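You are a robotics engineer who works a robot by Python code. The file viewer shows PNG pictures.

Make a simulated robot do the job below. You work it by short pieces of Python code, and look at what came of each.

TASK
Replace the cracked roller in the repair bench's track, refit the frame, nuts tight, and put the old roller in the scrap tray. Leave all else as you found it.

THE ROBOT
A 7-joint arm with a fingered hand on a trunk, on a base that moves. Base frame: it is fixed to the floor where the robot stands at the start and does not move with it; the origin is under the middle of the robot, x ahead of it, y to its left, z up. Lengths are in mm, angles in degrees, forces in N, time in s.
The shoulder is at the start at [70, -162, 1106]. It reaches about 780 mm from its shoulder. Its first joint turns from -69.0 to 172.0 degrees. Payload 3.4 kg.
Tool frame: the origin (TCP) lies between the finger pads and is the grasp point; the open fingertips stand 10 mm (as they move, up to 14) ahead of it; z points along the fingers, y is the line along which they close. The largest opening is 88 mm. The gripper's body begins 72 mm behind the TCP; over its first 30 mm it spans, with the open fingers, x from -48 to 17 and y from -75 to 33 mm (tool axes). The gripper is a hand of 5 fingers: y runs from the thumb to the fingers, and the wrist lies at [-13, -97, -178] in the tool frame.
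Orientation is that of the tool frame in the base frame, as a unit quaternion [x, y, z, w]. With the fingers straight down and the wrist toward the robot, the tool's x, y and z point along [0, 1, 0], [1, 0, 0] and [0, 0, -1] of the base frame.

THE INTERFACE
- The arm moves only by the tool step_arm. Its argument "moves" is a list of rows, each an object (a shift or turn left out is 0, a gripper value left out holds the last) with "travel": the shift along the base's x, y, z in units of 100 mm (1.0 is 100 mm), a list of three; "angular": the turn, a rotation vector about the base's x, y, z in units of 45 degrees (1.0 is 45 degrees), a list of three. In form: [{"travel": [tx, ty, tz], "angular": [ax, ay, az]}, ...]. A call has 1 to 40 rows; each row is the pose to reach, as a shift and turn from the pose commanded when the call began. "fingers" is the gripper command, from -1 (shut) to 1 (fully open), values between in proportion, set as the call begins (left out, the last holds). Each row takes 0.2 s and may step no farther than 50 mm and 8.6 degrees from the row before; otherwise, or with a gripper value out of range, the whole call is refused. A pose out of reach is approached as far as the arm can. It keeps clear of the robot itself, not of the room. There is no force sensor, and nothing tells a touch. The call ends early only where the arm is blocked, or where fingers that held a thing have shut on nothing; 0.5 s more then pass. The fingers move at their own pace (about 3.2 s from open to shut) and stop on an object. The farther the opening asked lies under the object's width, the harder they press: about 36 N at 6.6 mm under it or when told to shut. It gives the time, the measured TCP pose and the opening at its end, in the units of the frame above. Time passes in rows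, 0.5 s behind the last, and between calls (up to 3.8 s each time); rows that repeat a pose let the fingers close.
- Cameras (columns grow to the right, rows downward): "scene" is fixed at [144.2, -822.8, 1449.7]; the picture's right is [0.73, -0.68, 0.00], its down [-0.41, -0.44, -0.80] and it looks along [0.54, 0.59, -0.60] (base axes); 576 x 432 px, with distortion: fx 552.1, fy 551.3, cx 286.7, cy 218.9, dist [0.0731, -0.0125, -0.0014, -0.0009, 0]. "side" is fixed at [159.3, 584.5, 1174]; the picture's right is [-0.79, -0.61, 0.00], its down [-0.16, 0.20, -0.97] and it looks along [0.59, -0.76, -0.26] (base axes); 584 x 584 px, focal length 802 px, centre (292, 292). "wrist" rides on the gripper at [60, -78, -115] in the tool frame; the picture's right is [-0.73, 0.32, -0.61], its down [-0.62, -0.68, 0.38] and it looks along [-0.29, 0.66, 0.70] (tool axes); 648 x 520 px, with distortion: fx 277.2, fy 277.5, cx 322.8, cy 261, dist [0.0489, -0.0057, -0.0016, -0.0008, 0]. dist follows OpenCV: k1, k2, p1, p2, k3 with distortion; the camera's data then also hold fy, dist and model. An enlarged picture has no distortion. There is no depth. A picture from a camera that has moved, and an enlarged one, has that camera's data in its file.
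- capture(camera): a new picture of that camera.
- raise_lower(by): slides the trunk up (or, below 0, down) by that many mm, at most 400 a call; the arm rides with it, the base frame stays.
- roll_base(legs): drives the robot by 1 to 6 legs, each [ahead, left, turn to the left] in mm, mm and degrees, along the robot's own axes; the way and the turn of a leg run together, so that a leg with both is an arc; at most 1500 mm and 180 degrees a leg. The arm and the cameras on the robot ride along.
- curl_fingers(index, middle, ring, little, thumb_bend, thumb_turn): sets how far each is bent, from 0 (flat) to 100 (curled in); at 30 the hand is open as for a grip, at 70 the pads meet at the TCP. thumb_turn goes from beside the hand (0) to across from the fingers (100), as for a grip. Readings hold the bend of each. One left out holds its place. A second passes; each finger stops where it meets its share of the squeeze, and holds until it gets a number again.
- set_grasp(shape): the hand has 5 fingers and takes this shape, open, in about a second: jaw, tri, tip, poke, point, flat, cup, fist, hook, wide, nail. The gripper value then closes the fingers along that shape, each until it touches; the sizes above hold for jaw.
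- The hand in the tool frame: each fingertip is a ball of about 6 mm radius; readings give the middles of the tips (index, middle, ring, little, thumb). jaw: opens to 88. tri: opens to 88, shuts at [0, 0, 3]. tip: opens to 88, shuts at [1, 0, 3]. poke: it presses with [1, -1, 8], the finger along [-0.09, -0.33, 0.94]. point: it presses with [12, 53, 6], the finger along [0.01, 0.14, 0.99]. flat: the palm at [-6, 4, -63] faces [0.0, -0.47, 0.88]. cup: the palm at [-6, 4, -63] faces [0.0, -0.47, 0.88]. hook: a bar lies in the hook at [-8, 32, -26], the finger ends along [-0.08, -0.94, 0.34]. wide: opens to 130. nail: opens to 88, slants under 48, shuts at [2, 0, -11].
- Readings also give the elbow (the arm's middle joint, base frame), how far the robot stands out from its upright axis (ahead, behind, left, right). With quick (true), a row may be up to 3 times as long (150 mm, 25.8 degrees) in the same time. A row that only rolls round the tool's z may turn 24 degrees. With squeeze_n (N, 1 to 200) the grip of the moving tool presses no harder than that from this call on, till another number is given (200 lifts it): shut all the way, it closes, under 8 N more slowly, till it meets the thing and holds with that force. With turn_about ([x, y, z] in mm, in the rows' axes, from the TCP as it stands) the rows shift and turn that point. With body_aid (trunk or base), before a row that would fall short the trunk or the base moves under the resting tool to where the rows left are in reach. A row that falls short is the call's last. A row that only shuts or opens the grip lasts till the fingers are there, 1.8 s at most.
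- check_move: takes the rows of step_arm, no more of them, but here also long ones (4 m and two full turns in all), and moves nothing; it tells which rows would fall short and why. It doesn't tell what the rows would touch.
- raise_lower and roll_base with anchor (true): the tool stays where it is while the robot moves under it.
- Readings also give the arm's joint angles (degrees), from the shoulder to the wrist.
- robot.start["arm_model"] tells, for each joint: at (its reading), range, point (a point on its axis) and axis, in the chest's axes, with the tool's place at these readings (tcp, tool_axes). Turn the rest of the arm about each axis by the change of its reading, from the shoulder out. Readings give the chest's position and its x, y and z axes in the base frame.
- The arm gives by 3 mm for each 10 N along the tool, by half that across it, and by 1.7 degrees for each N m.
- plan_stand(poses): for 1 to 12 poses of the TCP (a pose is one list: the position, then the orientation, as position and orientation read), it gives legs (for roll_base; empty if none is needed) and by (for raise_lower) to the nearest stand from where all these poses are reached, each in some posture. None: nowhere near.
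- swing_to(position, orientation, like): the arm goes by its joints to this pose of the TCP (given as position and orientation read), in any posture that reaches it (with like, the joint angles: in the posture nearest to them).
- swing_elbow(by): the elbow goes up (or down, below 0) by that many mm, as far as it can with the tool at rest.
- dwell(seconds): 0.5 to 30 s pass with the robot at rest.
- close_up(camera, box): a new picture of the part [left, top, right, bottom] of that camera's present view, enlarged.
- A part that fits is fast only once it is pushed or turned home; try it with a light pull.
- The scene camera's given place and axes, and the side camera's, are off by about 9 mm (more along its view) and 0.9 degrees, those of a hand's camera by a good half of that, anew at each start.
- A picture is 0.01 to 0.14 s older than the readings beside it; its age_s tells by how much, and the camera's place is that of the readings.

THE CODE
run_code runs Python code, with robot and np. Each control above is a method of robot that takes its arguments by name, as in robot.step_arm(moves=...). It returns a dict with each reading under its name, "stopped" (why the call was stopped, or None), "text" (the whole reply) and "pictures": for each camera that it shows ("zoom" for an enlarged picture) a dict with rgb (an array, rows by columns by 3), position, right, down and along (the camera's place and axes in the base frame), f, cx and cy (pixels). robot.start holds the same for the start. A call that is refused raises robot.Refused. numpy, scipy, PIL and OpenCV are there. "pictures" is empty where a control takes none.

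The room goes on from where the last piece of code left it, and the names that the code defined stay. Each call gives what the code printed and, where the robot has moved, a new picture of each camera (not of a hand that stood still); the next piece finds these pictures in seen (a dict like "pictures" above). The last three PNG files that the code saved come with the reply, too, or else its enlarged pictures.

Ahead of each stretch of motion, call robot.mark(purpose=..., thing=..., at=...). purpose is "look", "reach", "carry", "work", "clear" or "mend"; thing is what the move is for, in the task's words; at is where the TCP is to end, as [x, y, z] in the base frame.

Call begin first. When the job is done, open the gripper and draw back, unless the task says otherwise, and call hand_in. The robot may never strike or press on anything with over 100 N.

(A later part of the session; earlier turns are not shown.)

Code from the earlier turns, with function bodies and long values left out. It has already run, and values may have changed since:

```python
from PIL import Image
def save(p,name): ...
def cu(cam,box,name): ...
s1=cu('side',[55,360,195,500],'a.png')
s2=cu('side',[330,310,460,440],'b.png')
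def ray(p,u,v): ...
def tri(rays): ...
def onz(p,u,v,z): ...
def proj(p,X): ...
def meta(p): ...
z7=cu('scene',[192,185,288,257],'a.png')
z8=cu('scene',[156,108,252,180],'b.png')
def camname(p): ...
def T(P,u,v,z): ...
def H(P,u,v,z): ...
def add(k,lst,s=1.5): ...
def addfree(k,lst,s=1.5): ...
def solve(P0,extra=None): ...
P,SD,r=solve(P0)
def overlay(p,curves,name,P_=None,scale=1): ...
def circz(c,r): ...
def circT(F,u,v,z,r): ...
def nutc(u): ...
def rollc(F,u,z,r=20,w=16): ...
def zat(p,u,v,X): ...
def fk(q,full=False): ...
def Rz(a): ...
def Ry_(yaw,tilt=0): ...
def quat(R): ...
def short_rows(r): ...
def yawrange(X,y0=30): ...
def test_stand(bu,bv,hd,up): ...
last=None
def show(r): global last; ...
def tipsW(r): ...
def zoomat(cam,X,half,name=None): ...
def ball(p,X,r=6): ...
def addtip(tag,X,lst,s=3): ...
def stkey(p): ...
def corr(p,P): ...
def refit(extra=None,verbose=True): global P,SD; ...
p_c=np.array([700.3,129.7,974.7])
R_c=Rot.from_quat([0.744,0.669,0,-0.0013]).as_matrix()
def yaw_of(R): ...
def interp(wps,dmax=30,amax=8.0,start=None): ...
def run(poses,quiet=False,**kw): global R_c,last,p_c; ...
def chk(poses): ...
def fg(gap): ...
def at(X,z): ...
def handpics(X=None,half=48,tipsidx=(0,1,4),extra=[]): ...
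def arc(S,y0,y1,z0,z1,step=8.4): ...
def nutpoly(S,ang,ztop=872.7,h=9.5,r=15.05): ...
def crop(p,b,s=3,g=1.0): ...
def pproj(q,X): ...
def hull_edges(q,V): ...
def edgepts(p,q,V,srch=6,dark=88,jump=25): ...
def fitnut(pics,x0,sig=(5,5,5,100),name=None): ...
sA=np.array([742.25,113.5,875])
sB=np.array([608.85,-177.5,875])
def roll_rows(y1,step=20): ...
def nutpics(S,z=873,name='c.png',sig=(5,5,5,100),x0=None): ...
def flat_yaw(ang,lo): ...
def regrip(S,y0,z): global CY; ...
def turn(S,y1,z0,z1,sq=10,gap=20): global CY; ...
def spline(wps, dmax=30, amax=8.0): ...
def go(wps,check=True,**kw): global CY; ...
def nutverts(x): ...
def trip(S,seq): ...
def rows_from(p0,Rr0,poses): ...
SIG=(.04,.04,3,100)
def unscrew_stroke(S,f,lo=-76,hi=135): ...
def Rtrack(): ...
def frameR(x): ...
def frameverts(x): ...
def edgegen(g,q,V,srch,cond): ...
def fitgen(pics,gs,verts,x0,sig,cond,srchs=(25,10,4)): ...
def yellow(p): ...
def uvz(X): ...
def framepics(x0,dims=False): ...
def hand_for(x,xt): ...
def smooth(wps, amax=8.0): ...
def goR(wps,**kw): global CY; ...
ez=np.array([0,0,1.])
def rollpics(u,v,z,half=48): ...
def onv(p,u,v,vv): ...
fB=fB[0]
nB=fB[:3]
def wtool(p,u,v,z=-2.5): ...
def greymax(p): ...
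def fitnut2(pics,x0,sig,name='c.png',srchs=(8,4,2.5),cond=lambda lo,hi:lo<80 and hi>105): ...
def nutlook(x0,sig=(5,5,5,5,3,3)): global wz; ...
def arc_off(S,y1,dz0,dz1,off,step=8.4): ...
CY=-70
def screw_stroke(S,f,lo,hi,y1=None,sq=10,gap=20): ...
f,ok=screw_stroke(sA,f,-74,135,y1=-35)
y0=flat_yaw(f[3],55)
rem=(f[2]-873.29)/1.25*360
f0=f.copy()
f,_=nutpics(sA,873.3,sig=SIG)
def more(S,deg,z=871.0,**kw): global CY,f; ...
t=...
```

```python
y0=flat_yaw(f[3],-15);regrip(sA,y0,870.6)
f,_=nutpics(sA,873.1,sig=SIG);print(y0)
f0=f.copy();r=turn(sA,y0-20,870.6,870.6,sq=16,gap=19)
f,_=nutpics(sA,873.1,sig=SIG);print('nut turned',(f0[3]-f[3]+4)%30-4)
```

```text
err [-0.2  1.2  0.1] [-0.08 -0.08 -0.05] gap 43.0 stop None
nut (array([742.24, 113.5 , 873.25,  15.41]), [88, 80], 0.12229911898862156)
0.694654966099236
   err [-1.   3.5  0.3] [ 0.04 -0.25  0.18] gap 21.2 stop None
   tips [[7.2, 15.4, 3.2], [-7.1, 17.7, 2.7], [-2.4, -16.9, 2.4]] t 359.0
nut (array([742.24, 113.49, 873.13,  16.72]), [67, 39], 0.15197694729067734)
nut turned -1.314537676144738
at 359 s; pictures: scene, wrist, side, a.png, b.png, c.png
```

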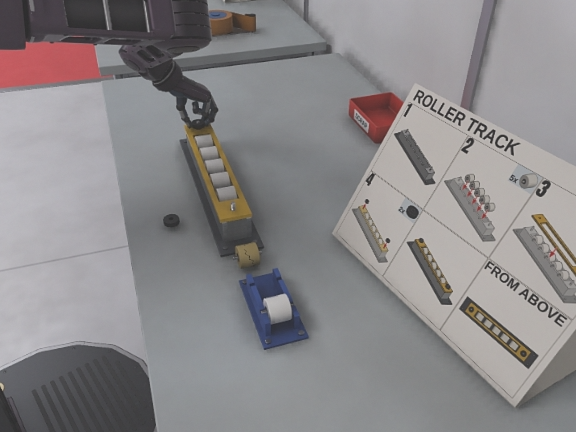

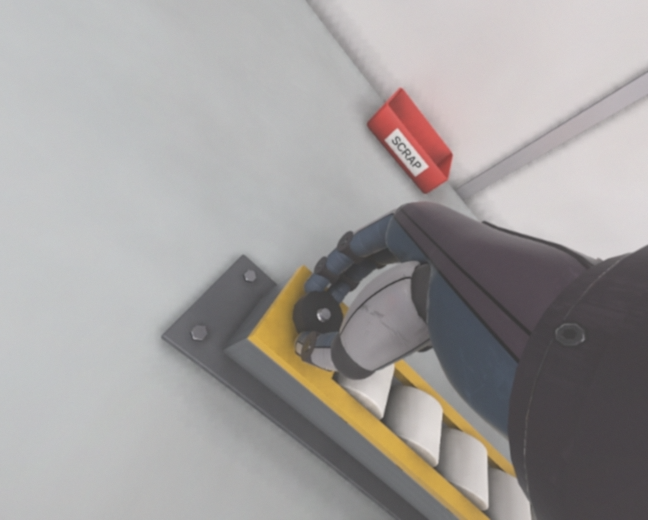

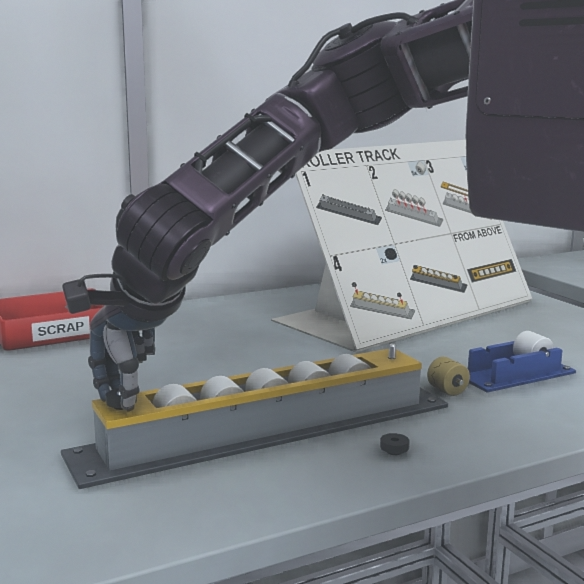

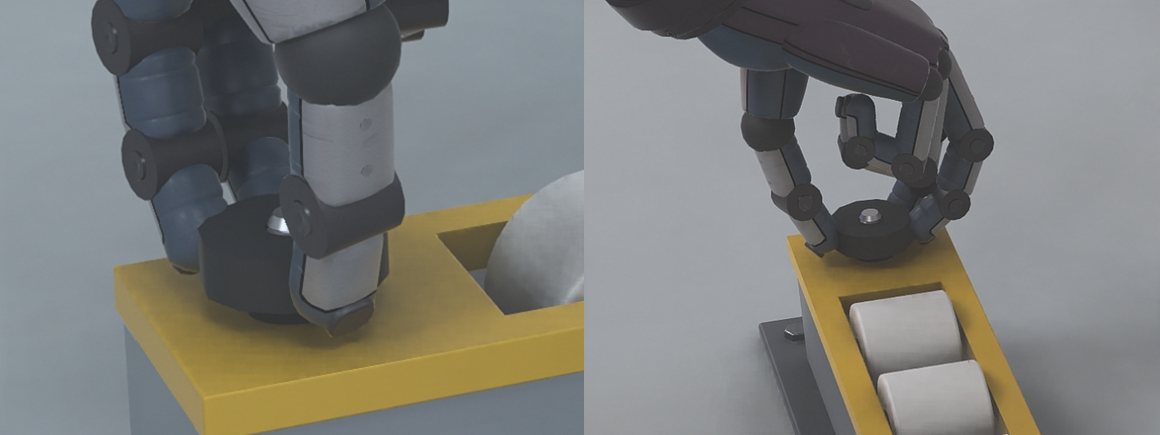

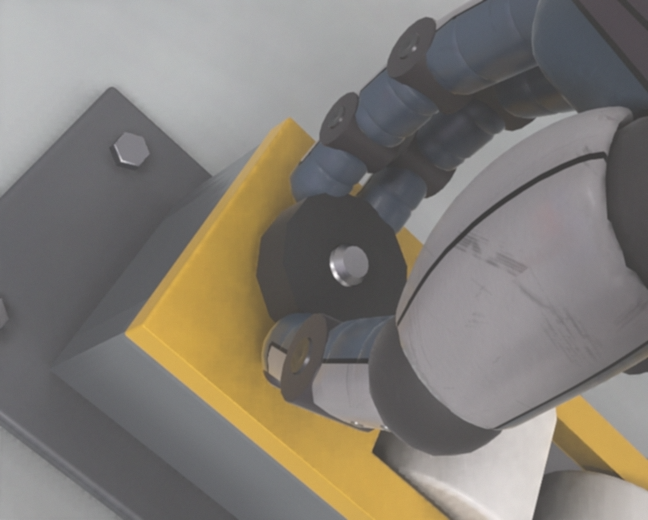

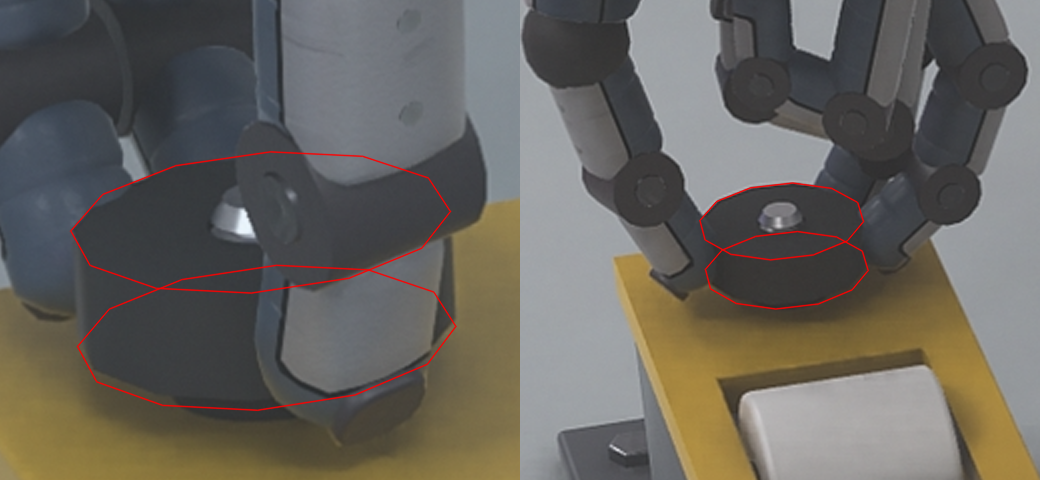

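```python
robot.mark(purpose='clear',thing='first nut',at=at(sA,870.6).tolist())
r=run([(p_c,R_c)],quiet=True,fingers=fg(42))
yb=flat_yaw(fB[3],40)
robot.mark(purpose='reach',thing='second nut',at=at(nB,813).tolist())
r=go([(at(sA,892),CY+4,10),(T(P,110,-35,905),CY+20),(T(P,-60,-100,885),yb-5),(at(nB,850),yb,20),(at(nB,824),yb,10)])
n1=robot.close_up(camera='side',box=[55,360,195,500])['pictures']['zoom']
n2=robot.close_up(camera='scene',box=[156,108,252,180])['pictures']['zoom']
print('nut A now',fitnut([n1],[*sA[:2],873.2,0],SIG),'at start',fitnut([s1],[*sA[:2],873.2,0],SIG))
Image.fromarray(np.vstack([np.hstack([crop(p,(195,100,355,220),g=.6) for p in (s1,n1)]),np.hstack([crop(p,(172,45,332,150),g=.6) for p in (z8,n2)])])).save('a.png')
wz=robot.close_up(camera='wrist',box=[210,225,430,401])['pictures']['zoom'];Image.fromarray(crop(wz,(0,0,648,520),1,.6)).save('b.png')
```

```text
err [-0.6  0.9  0.2] [-0.12 -0.23  0.02] gap 42.5 stop None
every row is in reach
t 364.3 stop None pos [541.0, -73.7, 823.4] yaw 44.2 zax [ 0.  0. -1.] gap 42.5 bend [51.0, 51.0, 95.0, 96.0, 50.0, 100.0]
   tips [[6.7, 27.0, 2.6], [-6.7, 26.8, 2.7], [-21.6, -5.5, -46.9], [-29.7, -6.8, -51.8], [0.3, -27.3, 1.8]] q [64.0, 63.7, -121.6, 125.1, 3.8, -29.2, 59.3] chest [244.4, 103.1, 1244.5]
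   err [-0.  -0.9 -0.5] [ 0.06 -0.15  0.28] gap 42.5 stop None
nut A now (array([742.25, 113.5 , 873.25,  14.47]), [143], 0.10775830308156742) at start (array([742.25, 113.5 , 873.3 ,   5.34]), [141], 0.0899500619398168)
at 364 s; pictures: scene, wrist, side, a.png, b.png
```

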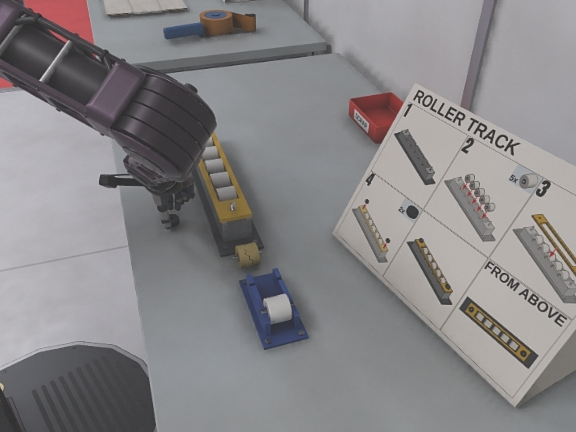

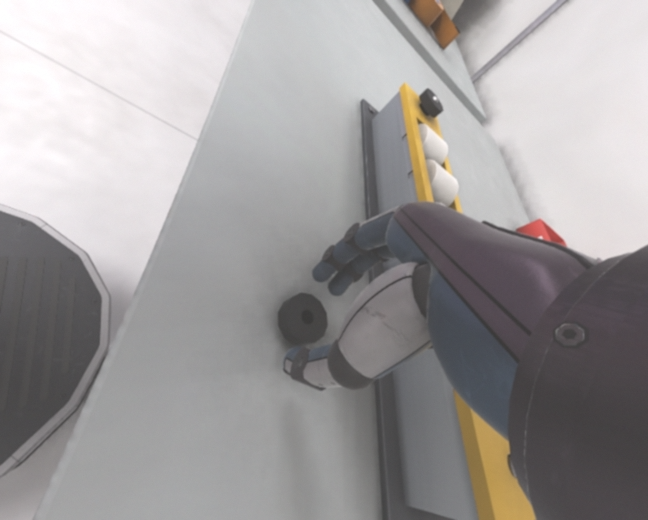

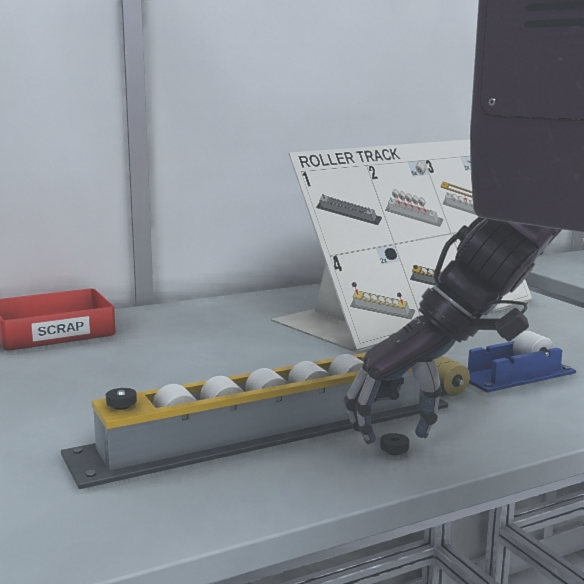

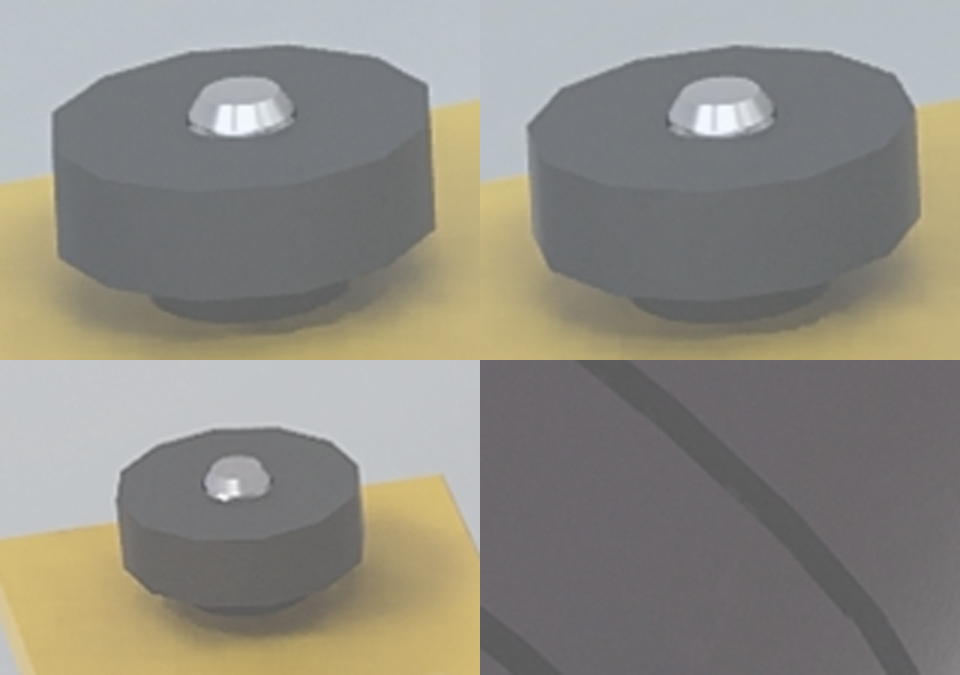

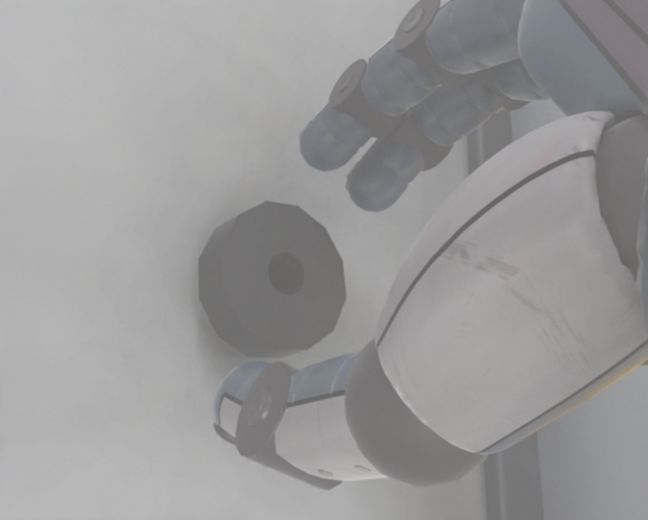

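```python
o=wtool(wz,286.5,273,8.7);print('nut in tool',o)
d=R_c@np.array([o[0],o[1]+.7,0]);print(d);assert np.linalg.norm(d)<4
nB2=nB+d
r=go([(at(nB2,812.9),yb,5)],quiet=True)
r=run([(p_c,R_c)],fingers=fg(20),squeeze_n=10)
assert 19<r['finger_gap']<30
robot.mark(purpose='carry',thing='second nut',at=at(sB,876).tolist())
r=go([(at(nB2,825),yb,6),(at(nB2,875),65,20),(at(nB*.5+sB*.5,905),105),(at(sB,902),143,20),(at(sB,889.5),145,6)])
f,pn=nutpics(sB,891.5,sig=(5,5,5,100,3,3),x0=[sB[0],sB[1],891.5,10,0,0]);print(f[:2]-sB[:2])
f2=fitnut2(pn,f,(5,5,5,5,3,3),cond=lambda lo,hi:lo<80 and hi-lo>22)
```

```text
nut in tool [ 0.2  -0.88  8.7 ]
[-0.26  0.02  0.  ]
every row is in reach
   err [-0.8 -0.4  0.5] [ 0.06 -0.15  0.28] gap 42.5 stop None
t 366.9 stop None pos [540.0, -73.0, 813.1] yaw 44.1 zax [ 0.  0. -1.] gap 22.8 bend [60.0, 61.0, 98.0, 99.0, 58.0, 100.0]
   tips [[7.2, 16.0, 2.7], [-8.3, 16.1, 3.0], [-22.0, -5.3, -49.3], [-30.7, -7.5, -54.6], [-0.1, -18.4, 1.6]] q [61.5, 62.8, -120.4, 123.3, 1.8, -28.7, 60.3] chest [244.4, 103.1, 1244.5]
   err [-0.8 -0.2  0.3] [ 0.06 -0.15  0.17] gap 22.8 stop None
every row is in reach
t 372.2 stop None pos [609.9, -177.9, 890.0] yaw 144.8 zax [ 0.  0. -1.] gap 22.5 bend [61.0, 61.0, 100.0, 100.0, 58.0, 100.0]
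   tips [[7.2, 16.0, 2.7], [-7.3, 15.8, 3.1], [-21.3, -3.7, -55.3], [-30.0, -4.8, -59.1], [-0.4, -20.1, 1.5]] q [84.4, 49.3, -118.9, 83.5, 123.6, -77.0, -129.4] chest [245.5, 101.7, 1248.7]
   err [ 0.3 -0.5  0.6] [ 0.11 -0.2  -0.23] gap 22.5 stop None
nut (array([ 609.93, -177.83,  892.07,    9.59,   -2.22,    1.46]), [96, 107], 0.40447345429134884)
[ 1.08 -0.33]
nut2 [ 609.94 -177.83  892.07   10.09   -2.3     1.49] [61, 71] 0.4 hub [ 609.7  -178.19  878.08]
at 372 s; pictures: scene, wrist, side, a.png, b.png, c.png
```

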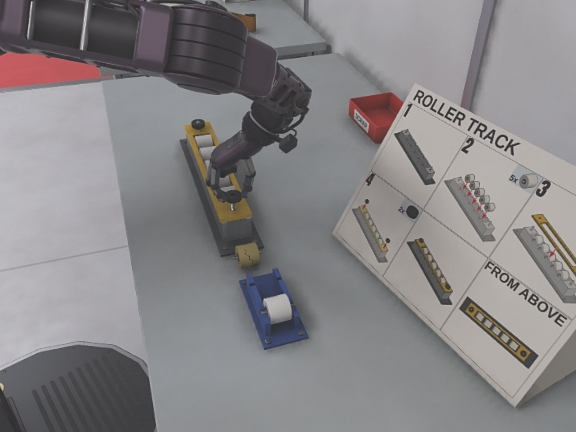

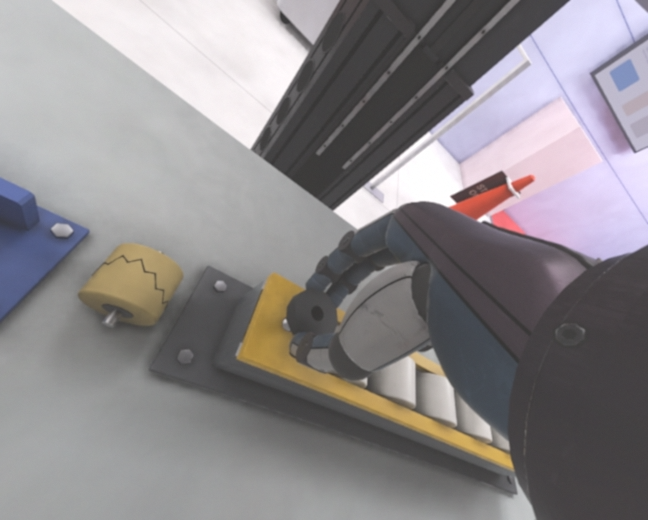

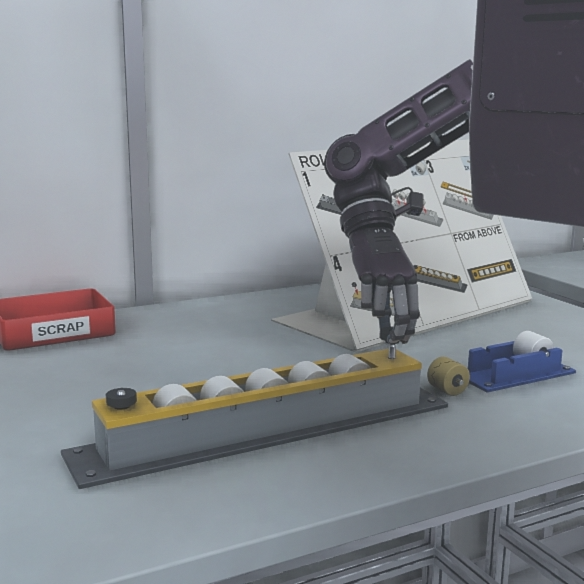

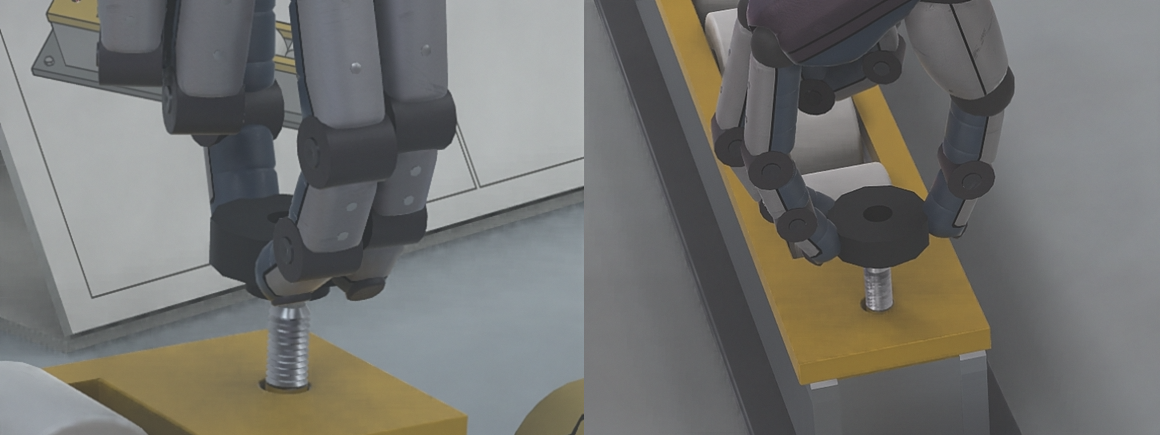

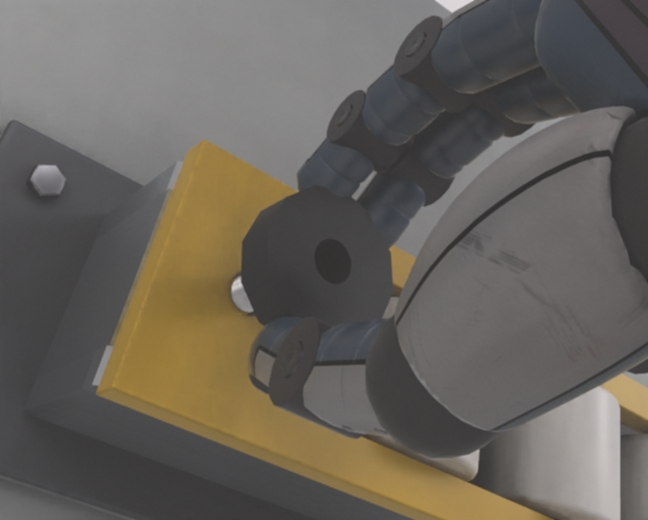

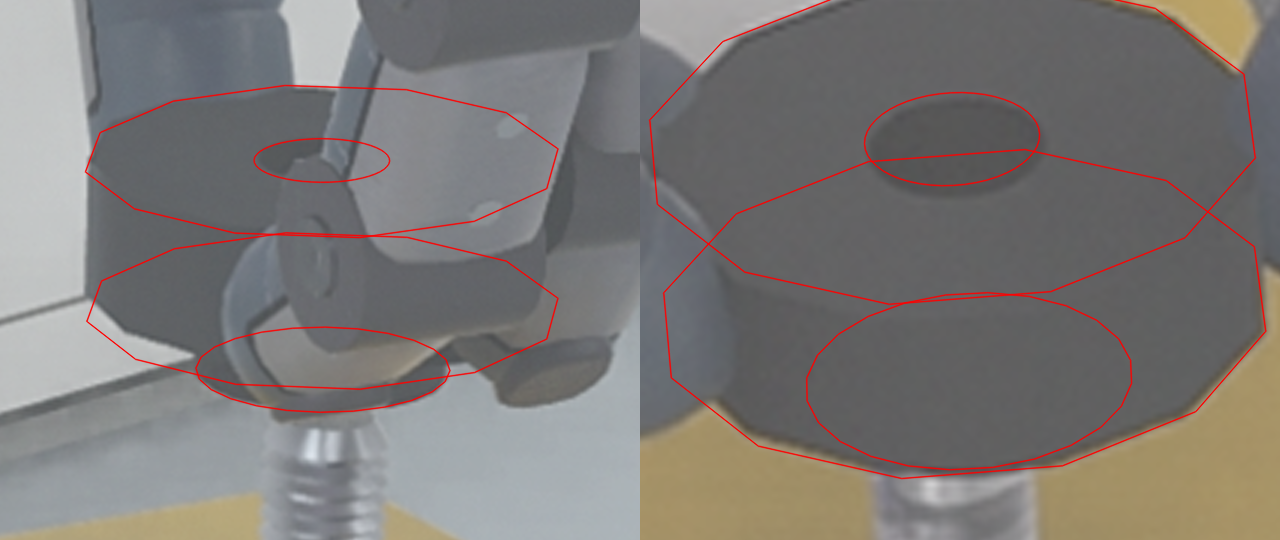

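```python
for NH in (10,9.5,9,8.5):
    print(NH,fitnut([s2,z7],[*sB[:2],873.2,0]),fitnut(pn,f,(5,5,5,100,3,3)))
NH=9
ZB0=fitnut([s2,z7],[*sB[:2],873.2,0]);print(ZB0)
def nutlook(x0,sig=(5,5,5,5,3,3)):
    a=zoomat('side',x0[:3],48);b=zoomat('scene',x0[:3],48)
    Image.fromarray(np.hstack([a['rgb'][70:505],b['rgb']]).astype(np.uint8)).save('a.png')
    global wz
    wz=zoomat('wrist',last['position'],110,'b.png')
    return fitnut2([a,b],x0,sig,srchs=(10,5,2.5),cond=lambda lo,hi:lo<80 and hi-lo>22)
f=nutlook(f);e=nutverts(f)[24:].mean(0)-at(ZB0[0],875.2);print(e)
assert np.linalg.norm(e[:2])<2
d=np.array([-e[0],-e[1],0])*.85
r=run([(p_c+d-1.2*ez,R_c),(p_c+d-2.8*ez,R_c),(p_c+d-4.4*ez,R_c),(p_c+d-6*ez,R_c)],quiet=True)
f=nutlook(f+[d[0],d[1],-6,0,0,0]);print(nutverts(f)[24:].mean(0)-at(ZB0[0],875.2))
```

```text
10 (array([ 608.84, -177.49,  873.23,    6.18]), [129, 121], 0.24066652236004415) (array([ 609.94, -177.82,  892.07,    9.71,   -2.27,    1.54]), [94, 107], 0.3700162569358554)
9.5 (array([ 608.85, -177.49,  873.24,    6.16]), [129, 120], 0.24283642891177237) (array([ 609.96, -178.05,  891.99,    6.58,   -1.44,    0.75]), [106, 106], 0.19542855228069556)
9 (array([ 608.84, -177.53,  873.19,    6.24]), [128, 119], 0.22189959349373112) (array([ 610.  , -178.2 ,  891.88,    5.59,   -0.71,   -0.07]), [105, 108], 0.20925349976013763)
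8.5 (array([ 608.83, -177.53,  873.17,    6.08]), [129, 119], 0.22146779903255265) (array([ 610.07, -178.31,  891.78,    4.77,    0.15,    0.22]), [105, 107], 0.34850503296164703)
(array([ 608.84, -177.53,  873.19,    6.24]), [128, 119], 0.22189959349373112)
nut2 [ 610.01 -178.17  891.88    6.37   -0.68   -0.07] [72, 75] 0.17 hub [ 610.02 -178.28  877.88]
[ 1.18 -0.75  2.68]
   err [-1.6  0.3  0.3] [ 0.11 -0.2  -0.23] gap 22.5 stop None
nut2 [ 608.62 -177.69  885.64    6.14   -0.54   -0.07] [59, 68] 0.15 hub [ 608.63 -177.78  871.64]
[-0.21 -0.26 -3.56]
at 373 s; pictures: scene, wrist, side, a.png, b.png, c.png
```

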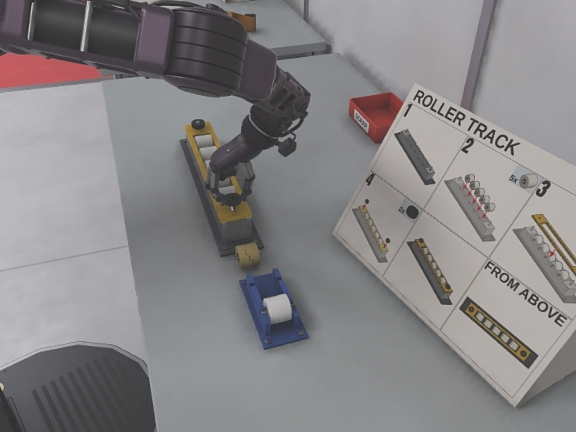

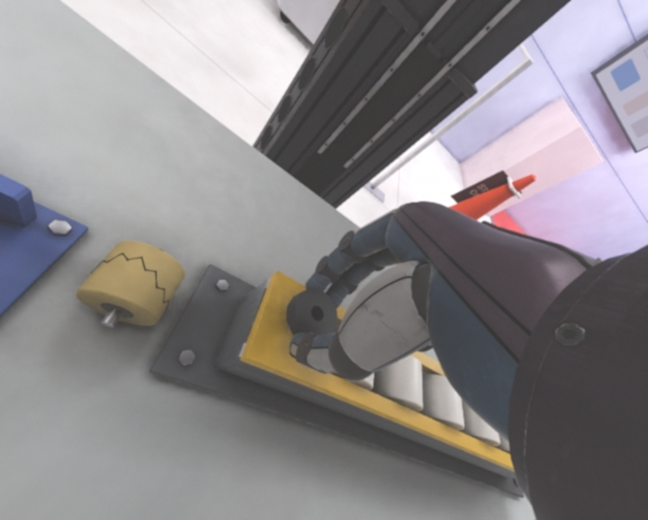

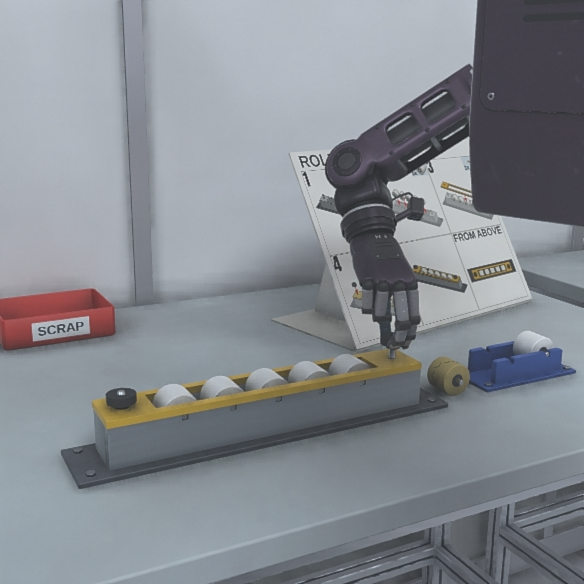

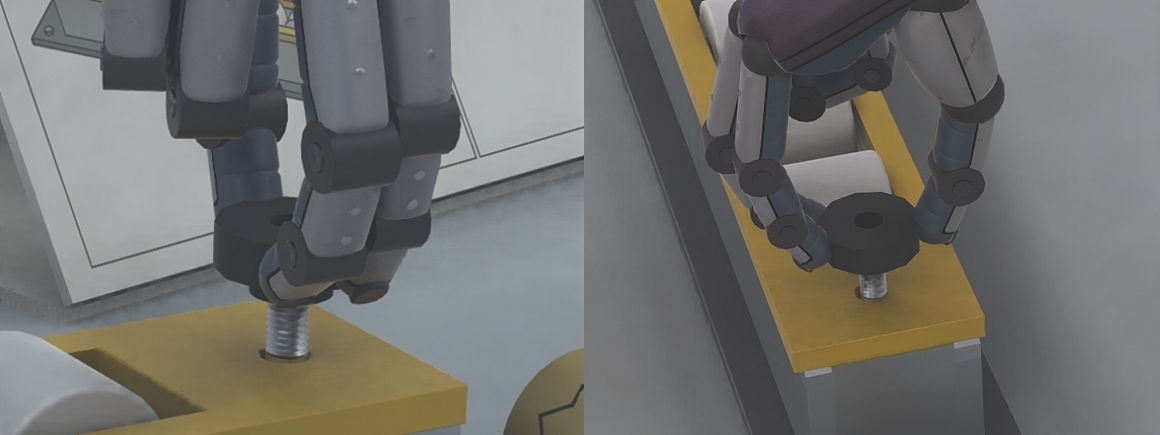

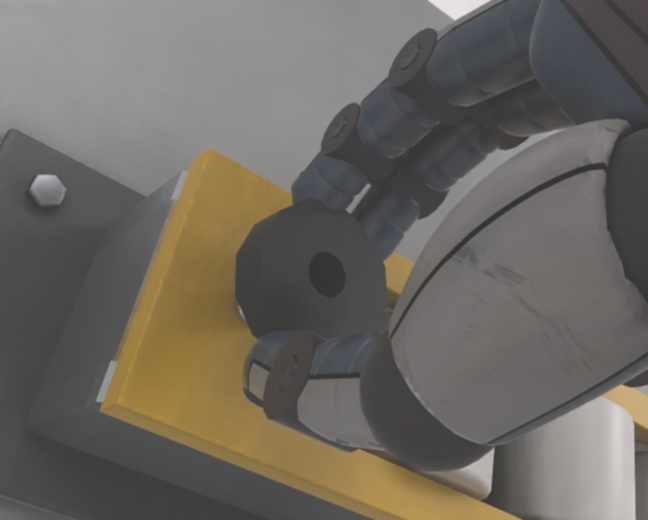

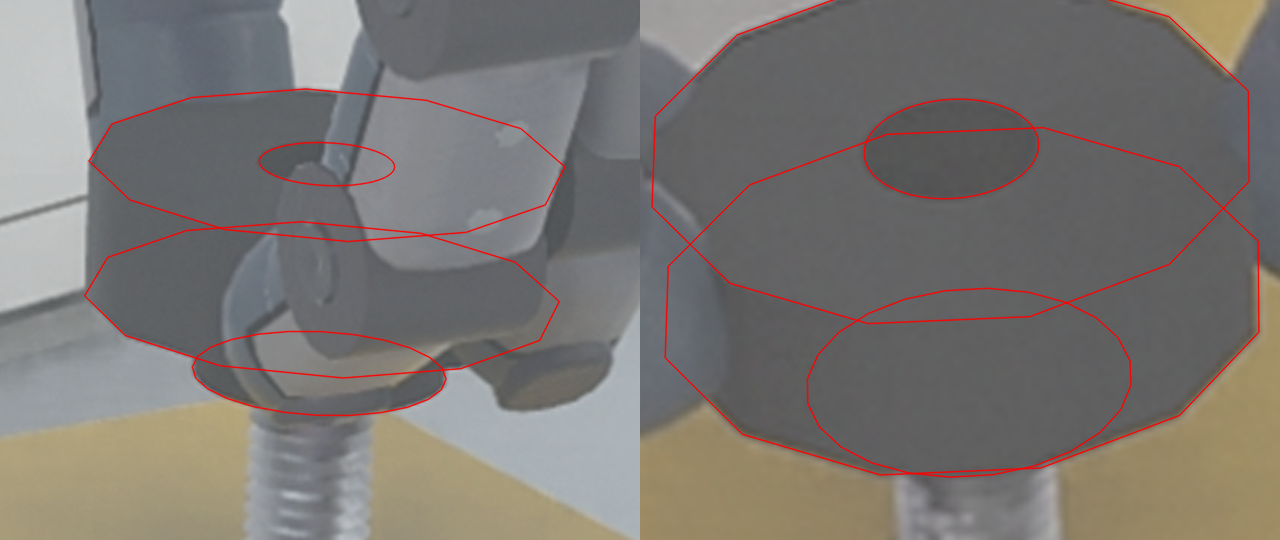

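```python
r=run(interp([(p_c+[.15,.2,-7.3],R_c,2)]),quiet=True)
robot.mark(purpose='work',thing='second nut',at=at(sB,871).tolist())
bias=np.array([-0.5,-0.4,0.1])
ps=arc_off(sB,-66,-0.9,-1.6,(0.2,-0.6))
assert not short_rows(chk(ps))
r=run(ps);CY=-66
f,_=nutpics(sB,877.5,sig=SIG)
```

```text
err [-0.6  0.3  0.1] [-0.05 -0.15 -0.23] gap 22.5 stop None
residual [-0.28  0.03  0.  ]
every row is in reach
t 380.5 stop None pos [610.0, -177.0, 874.0] yaw -65.8 zax [ 0.01  0.   -1.  ] gap 22.3 bend [61.0, 60.0, 100.0, 100.0, 58.0, 100.0]
   tips [[7.6, 15.7, 3.8], [-7.4, 16.4, 2.7], [-21.3, -3.7, -55.3], [-30.0, -4.8, -59.1], [0.9, -18.2, 2.2]] q [94.6, 39.3, -144.4, 123.2, 43.0, -81.1, 162.1] chest [246.1, 102.4, 1246.4]
   err [ 0.6  0.7 -0.5] [ 0.25 -0.65  0.24] gap 22.3 stop None
nut (array([ 608.85, -177.5 ,  877.52,   13.25]), [133, 54], 0.1919470113853663)
at 380 s; pictures: scene, wrist, side, a.png, b.png, c.png
```

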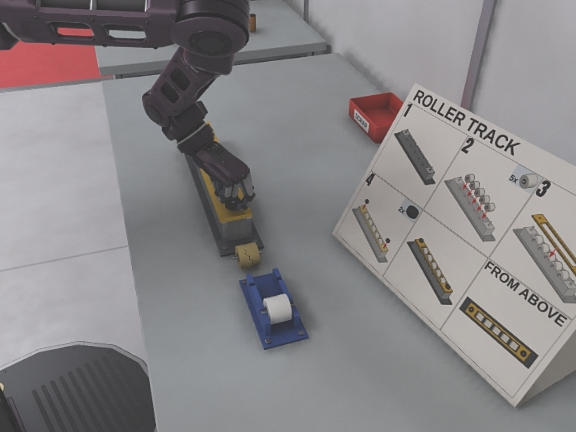

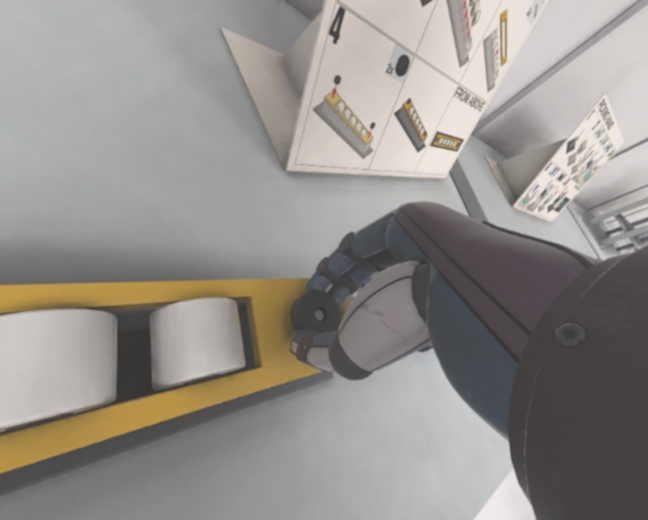

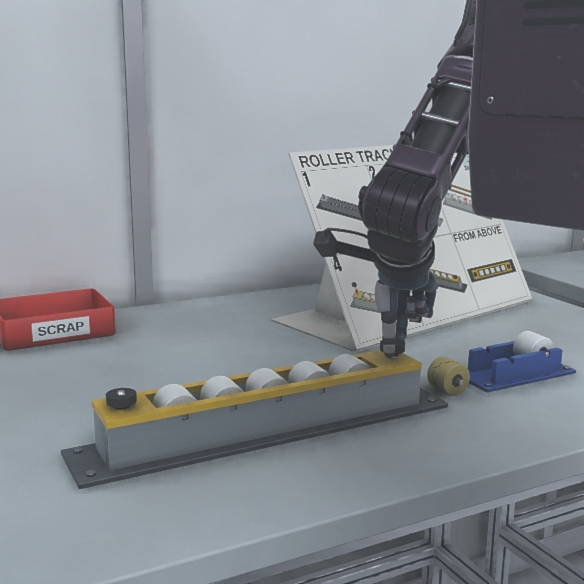

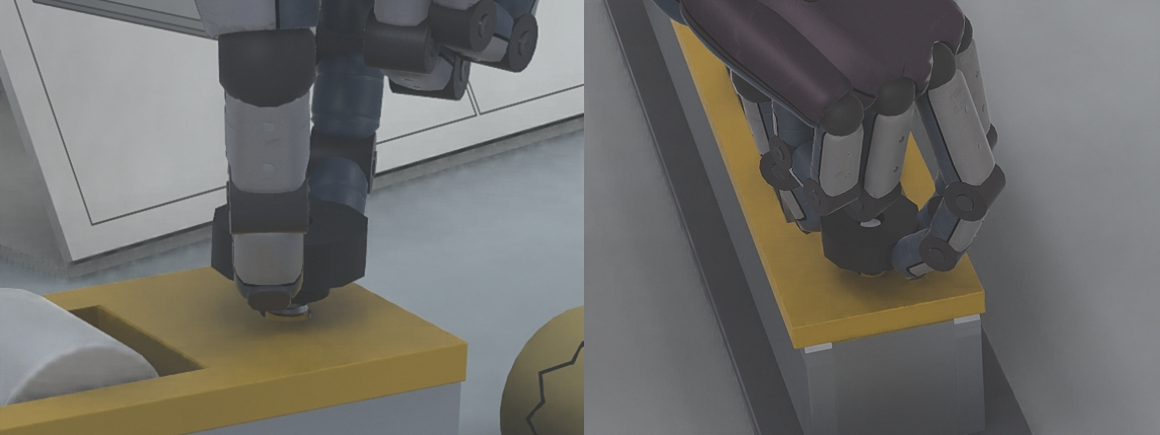

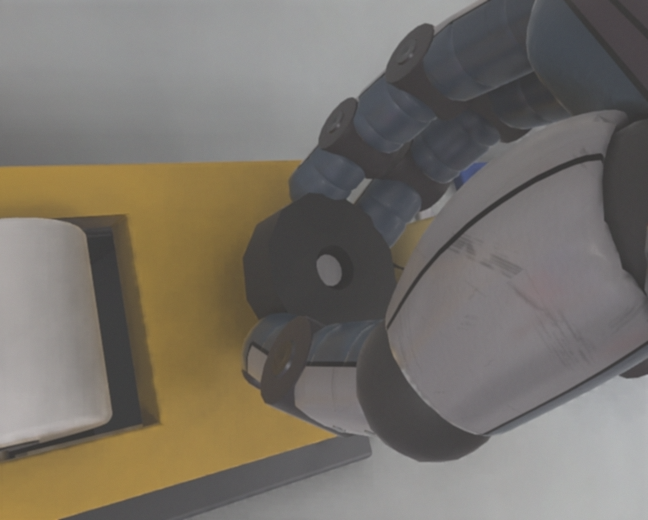

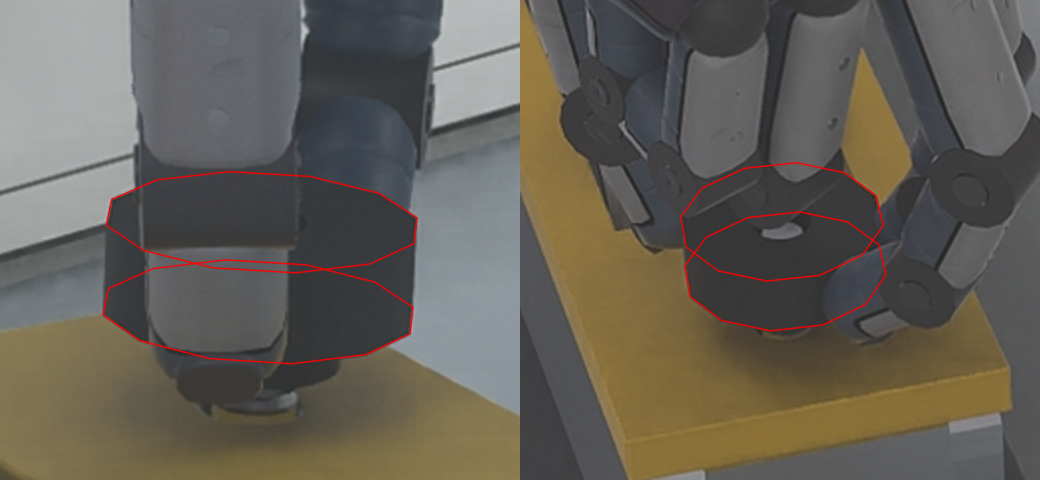

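```python
for i in range(5):
    f,ok=screw_stroke(sB,f,-66,155)
    if not ok: break
```

```text
err [-0.1  0.5  0.6] [0.46 0.12 0.16] gap 41.9 stop None
   err [-0.2  0.1 -0.4] [-0.09 -0.14  0.13] gap 23.0 stop None
   tips [[8.8, 17.2, 3.5], [-8.1, 16.7, 2.9], [0.5, -17.6, 1.7]] t 391.9
nut (array([ 608.85, -177.5 ,  876.8 ,    9.44]), [118, 37], 0.2456276697169386)
stroke 148 -66 drop 0.72 expected 0.74
   err [ 0.4 -0.2  1.2] [ 0.1   0.05 -0.08] gap 41.7 stop None
   err [-2.1  1.5  0.1] [ 0.07 -0.34  0.01] gap 22.7 stop None
   tips [[6.7, 16.6, 3.0], [-8.2, 16.9, 3.5], [-0.4, -17.0, 2.3]] t 403.5
nut (array([ 608.86, -177.49,  876.08,   10.95]), [120, 45], 0.2701008222979624)
stroke 144 -66 drop 0.71 expected 0.73
   err [-0.6 -0.8  0.7] [ 0.2   0.11 -0.15] gap 42.4 stop None
   err [-1.4  0.2  0.5] [-0.09 -0.14  0.01] gap 23.1 stop None
   tips [[7.4, 17.4, 2.9], [-7.9, 17.6, 3.8], [-0.4, -18.1, 1.7]] t 414.8
nut (array([ 608.85, -177.5 ,  875.31,   14.24]), [107, 43], 0.14238762372152478)
stroke 146 -66 drop 0.77 expected 0.74
   err [-1.8 -0.7  0.6] [ 0.36  0.07 -0.  ] gap 42.1 stop None
   err [-1.   0.3  0.4] [-0.26 -0.41  0.24] gap 22.9 stop None
   tips [[7.6, 17.5, 2.6], [-7.5, 16.9, 3.0], [0.3, -17.2, 1.9]] t 426.3
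nut (array([ 608.85, -177.49,  874.62,    9.47]), [101, 42], 0.21480379502094138)
stroke 149 -66 drop 0.69 expected 0.75
   err [-1.   0.4  0.9] [0.2 0.1 0.2] gap 41.5 stop None
   err [-1.8 -0.1  0. ] [ 0.2   0.16 -0.1 ] gap 23.2 stop None
   tips [[7.5, 18.0, 3.4], [-8.5, 17.6, 1.9], [0.7, -17.1, 2.2]] t 437.8
nut (array([ 608.85, -177.5 ,  873.83,    9.9 ]), [92, 39], 0.17319455645599646)
stroke 144 -66 drop 0.79 expected 0.73
at 438 s; pictures: scene, wrist, side, a.png, b.png, c.png
```

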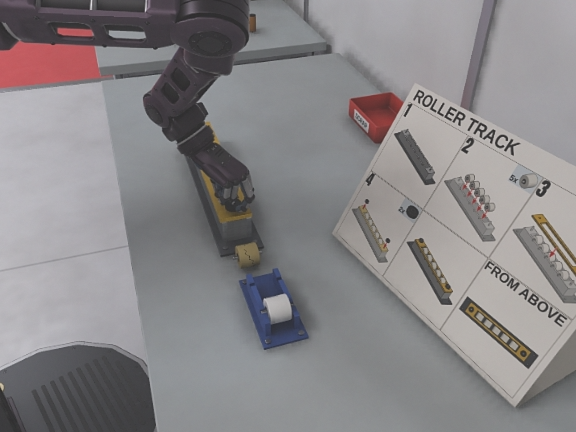

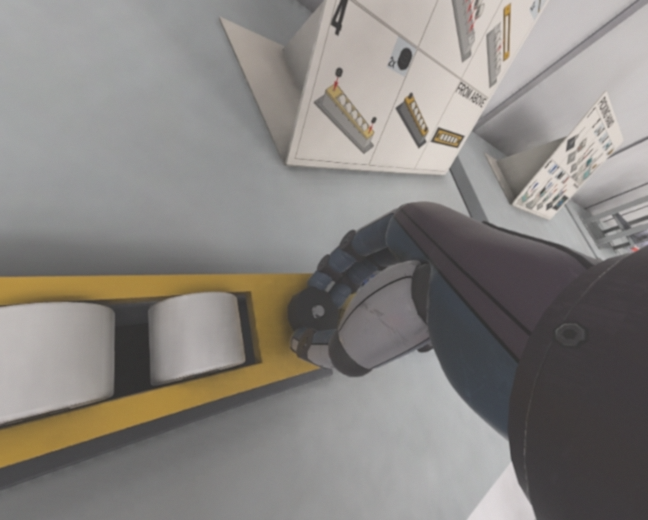

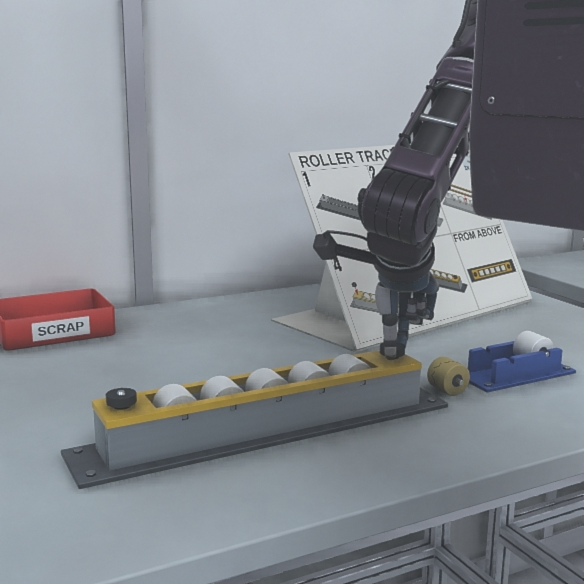

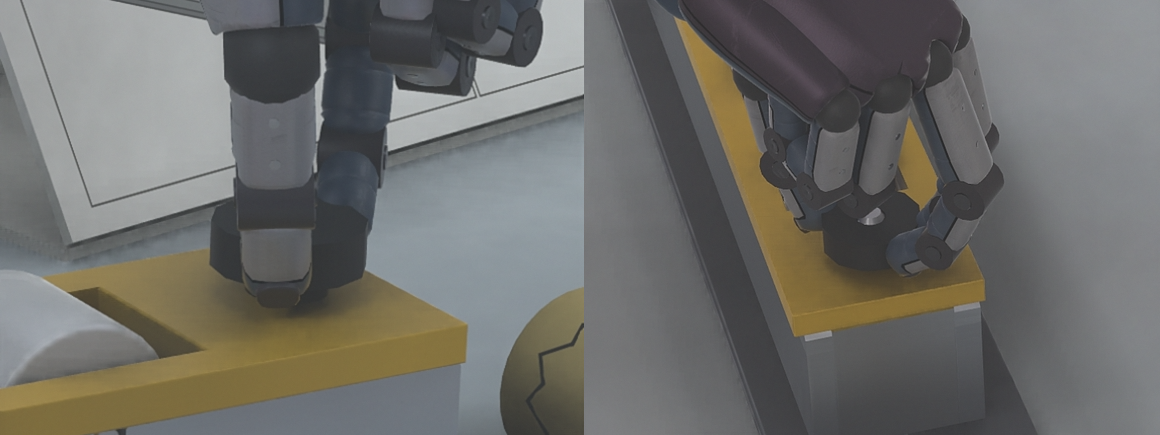

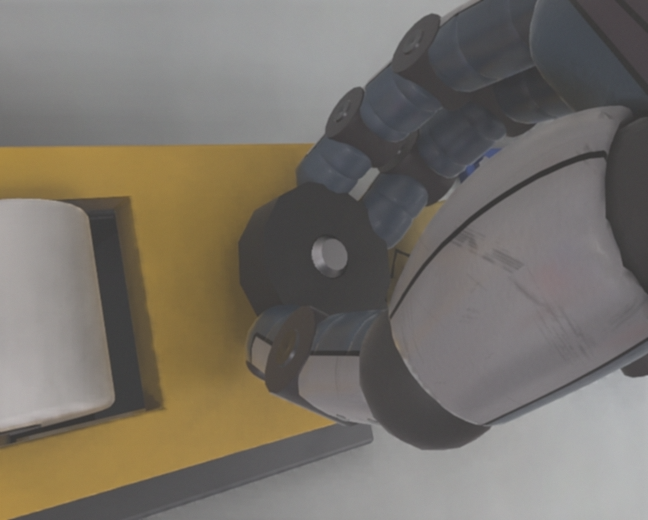

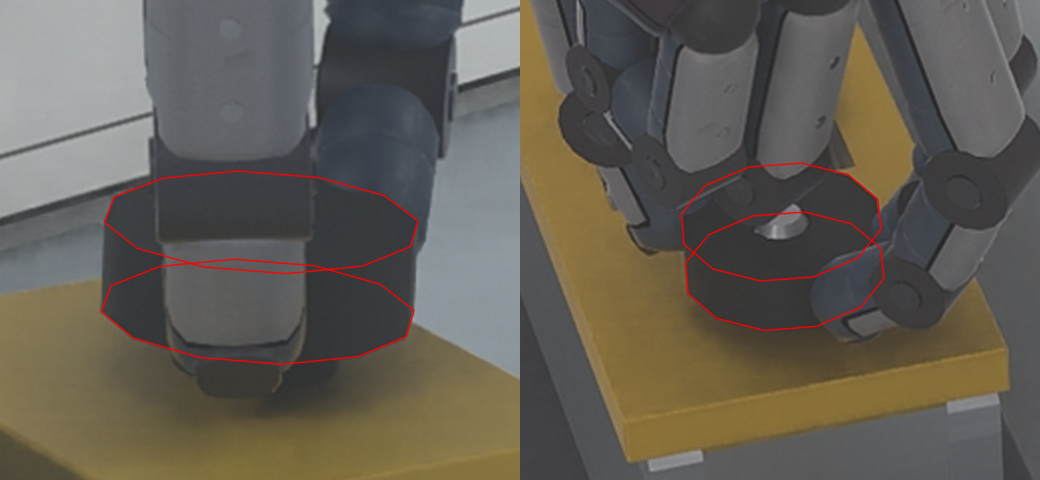

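```python
bias=np.array([-0.8,-0.1,0.3])
f,ok=screw_stroke(sB,f,-66,155,y1=-30)
assert ok
y0=flat_yaw(f[3],25);regrip(sB,y0,870.9)
f,_=nutpics(sB,f[2],sig=SIG)
f0=f.copy();r=turn(sB,y0-20,870.9,870.9,sq=16,gap=19)
f,_=nutpics(sB,f[2]-.05,sig=SIG);t=(f0[3]-f[3]+4)%30-4;print('nut turned',t,'yaw',CY)
for i in range(3):
    if t<15: break
    t=more(sB,20,z=870.9)
```

```text
err [-1.9 -0.1  0.1] [0.2  0.36 0.02] gap 42.4 stop None
   err [-2.4  0.3  0.6] [ 0.21 -0.14  0.  ] gap 21.2 stop None
   tips [[8.2, 16.3, 4.1], [-6.2, 18.1, 3.0], [0.7, -17.3, 3.3]] t 448.2
nut (array([ 608.85, -177.5 ,  873.26,   21.16]), [25, 47], 0.12034906254488931)
stroke 145 -30 drop 0.57 expected 0.61
   err [-0.2 -0.2  1.3] [-0.05 -0.1  -0.16] gap 42.2 stop None
nut (array([ 608.84, -177.5 ,  873.31,   21.96]), [106, 35], 0.13541874280804223)
   err [-1.1 -1.2  0.5] [ 0.23  0.11 -0.06] gap 21.4 stop None
   tips [[8.1, 16.8, 3.7], [-7.3, 17.3, 2.5], [-1.3, -17.4, 2.4]] t 452.8
nut (array([ 608.85, -177.5 ,  873.27,    7.09]), [57, 19], 0.12195430663911111)
nut turned 14.869492004741293 yaw 16.15572914343666
at 453 s; pictures: scene, wrist, side, a.png, b.png, c.png
```

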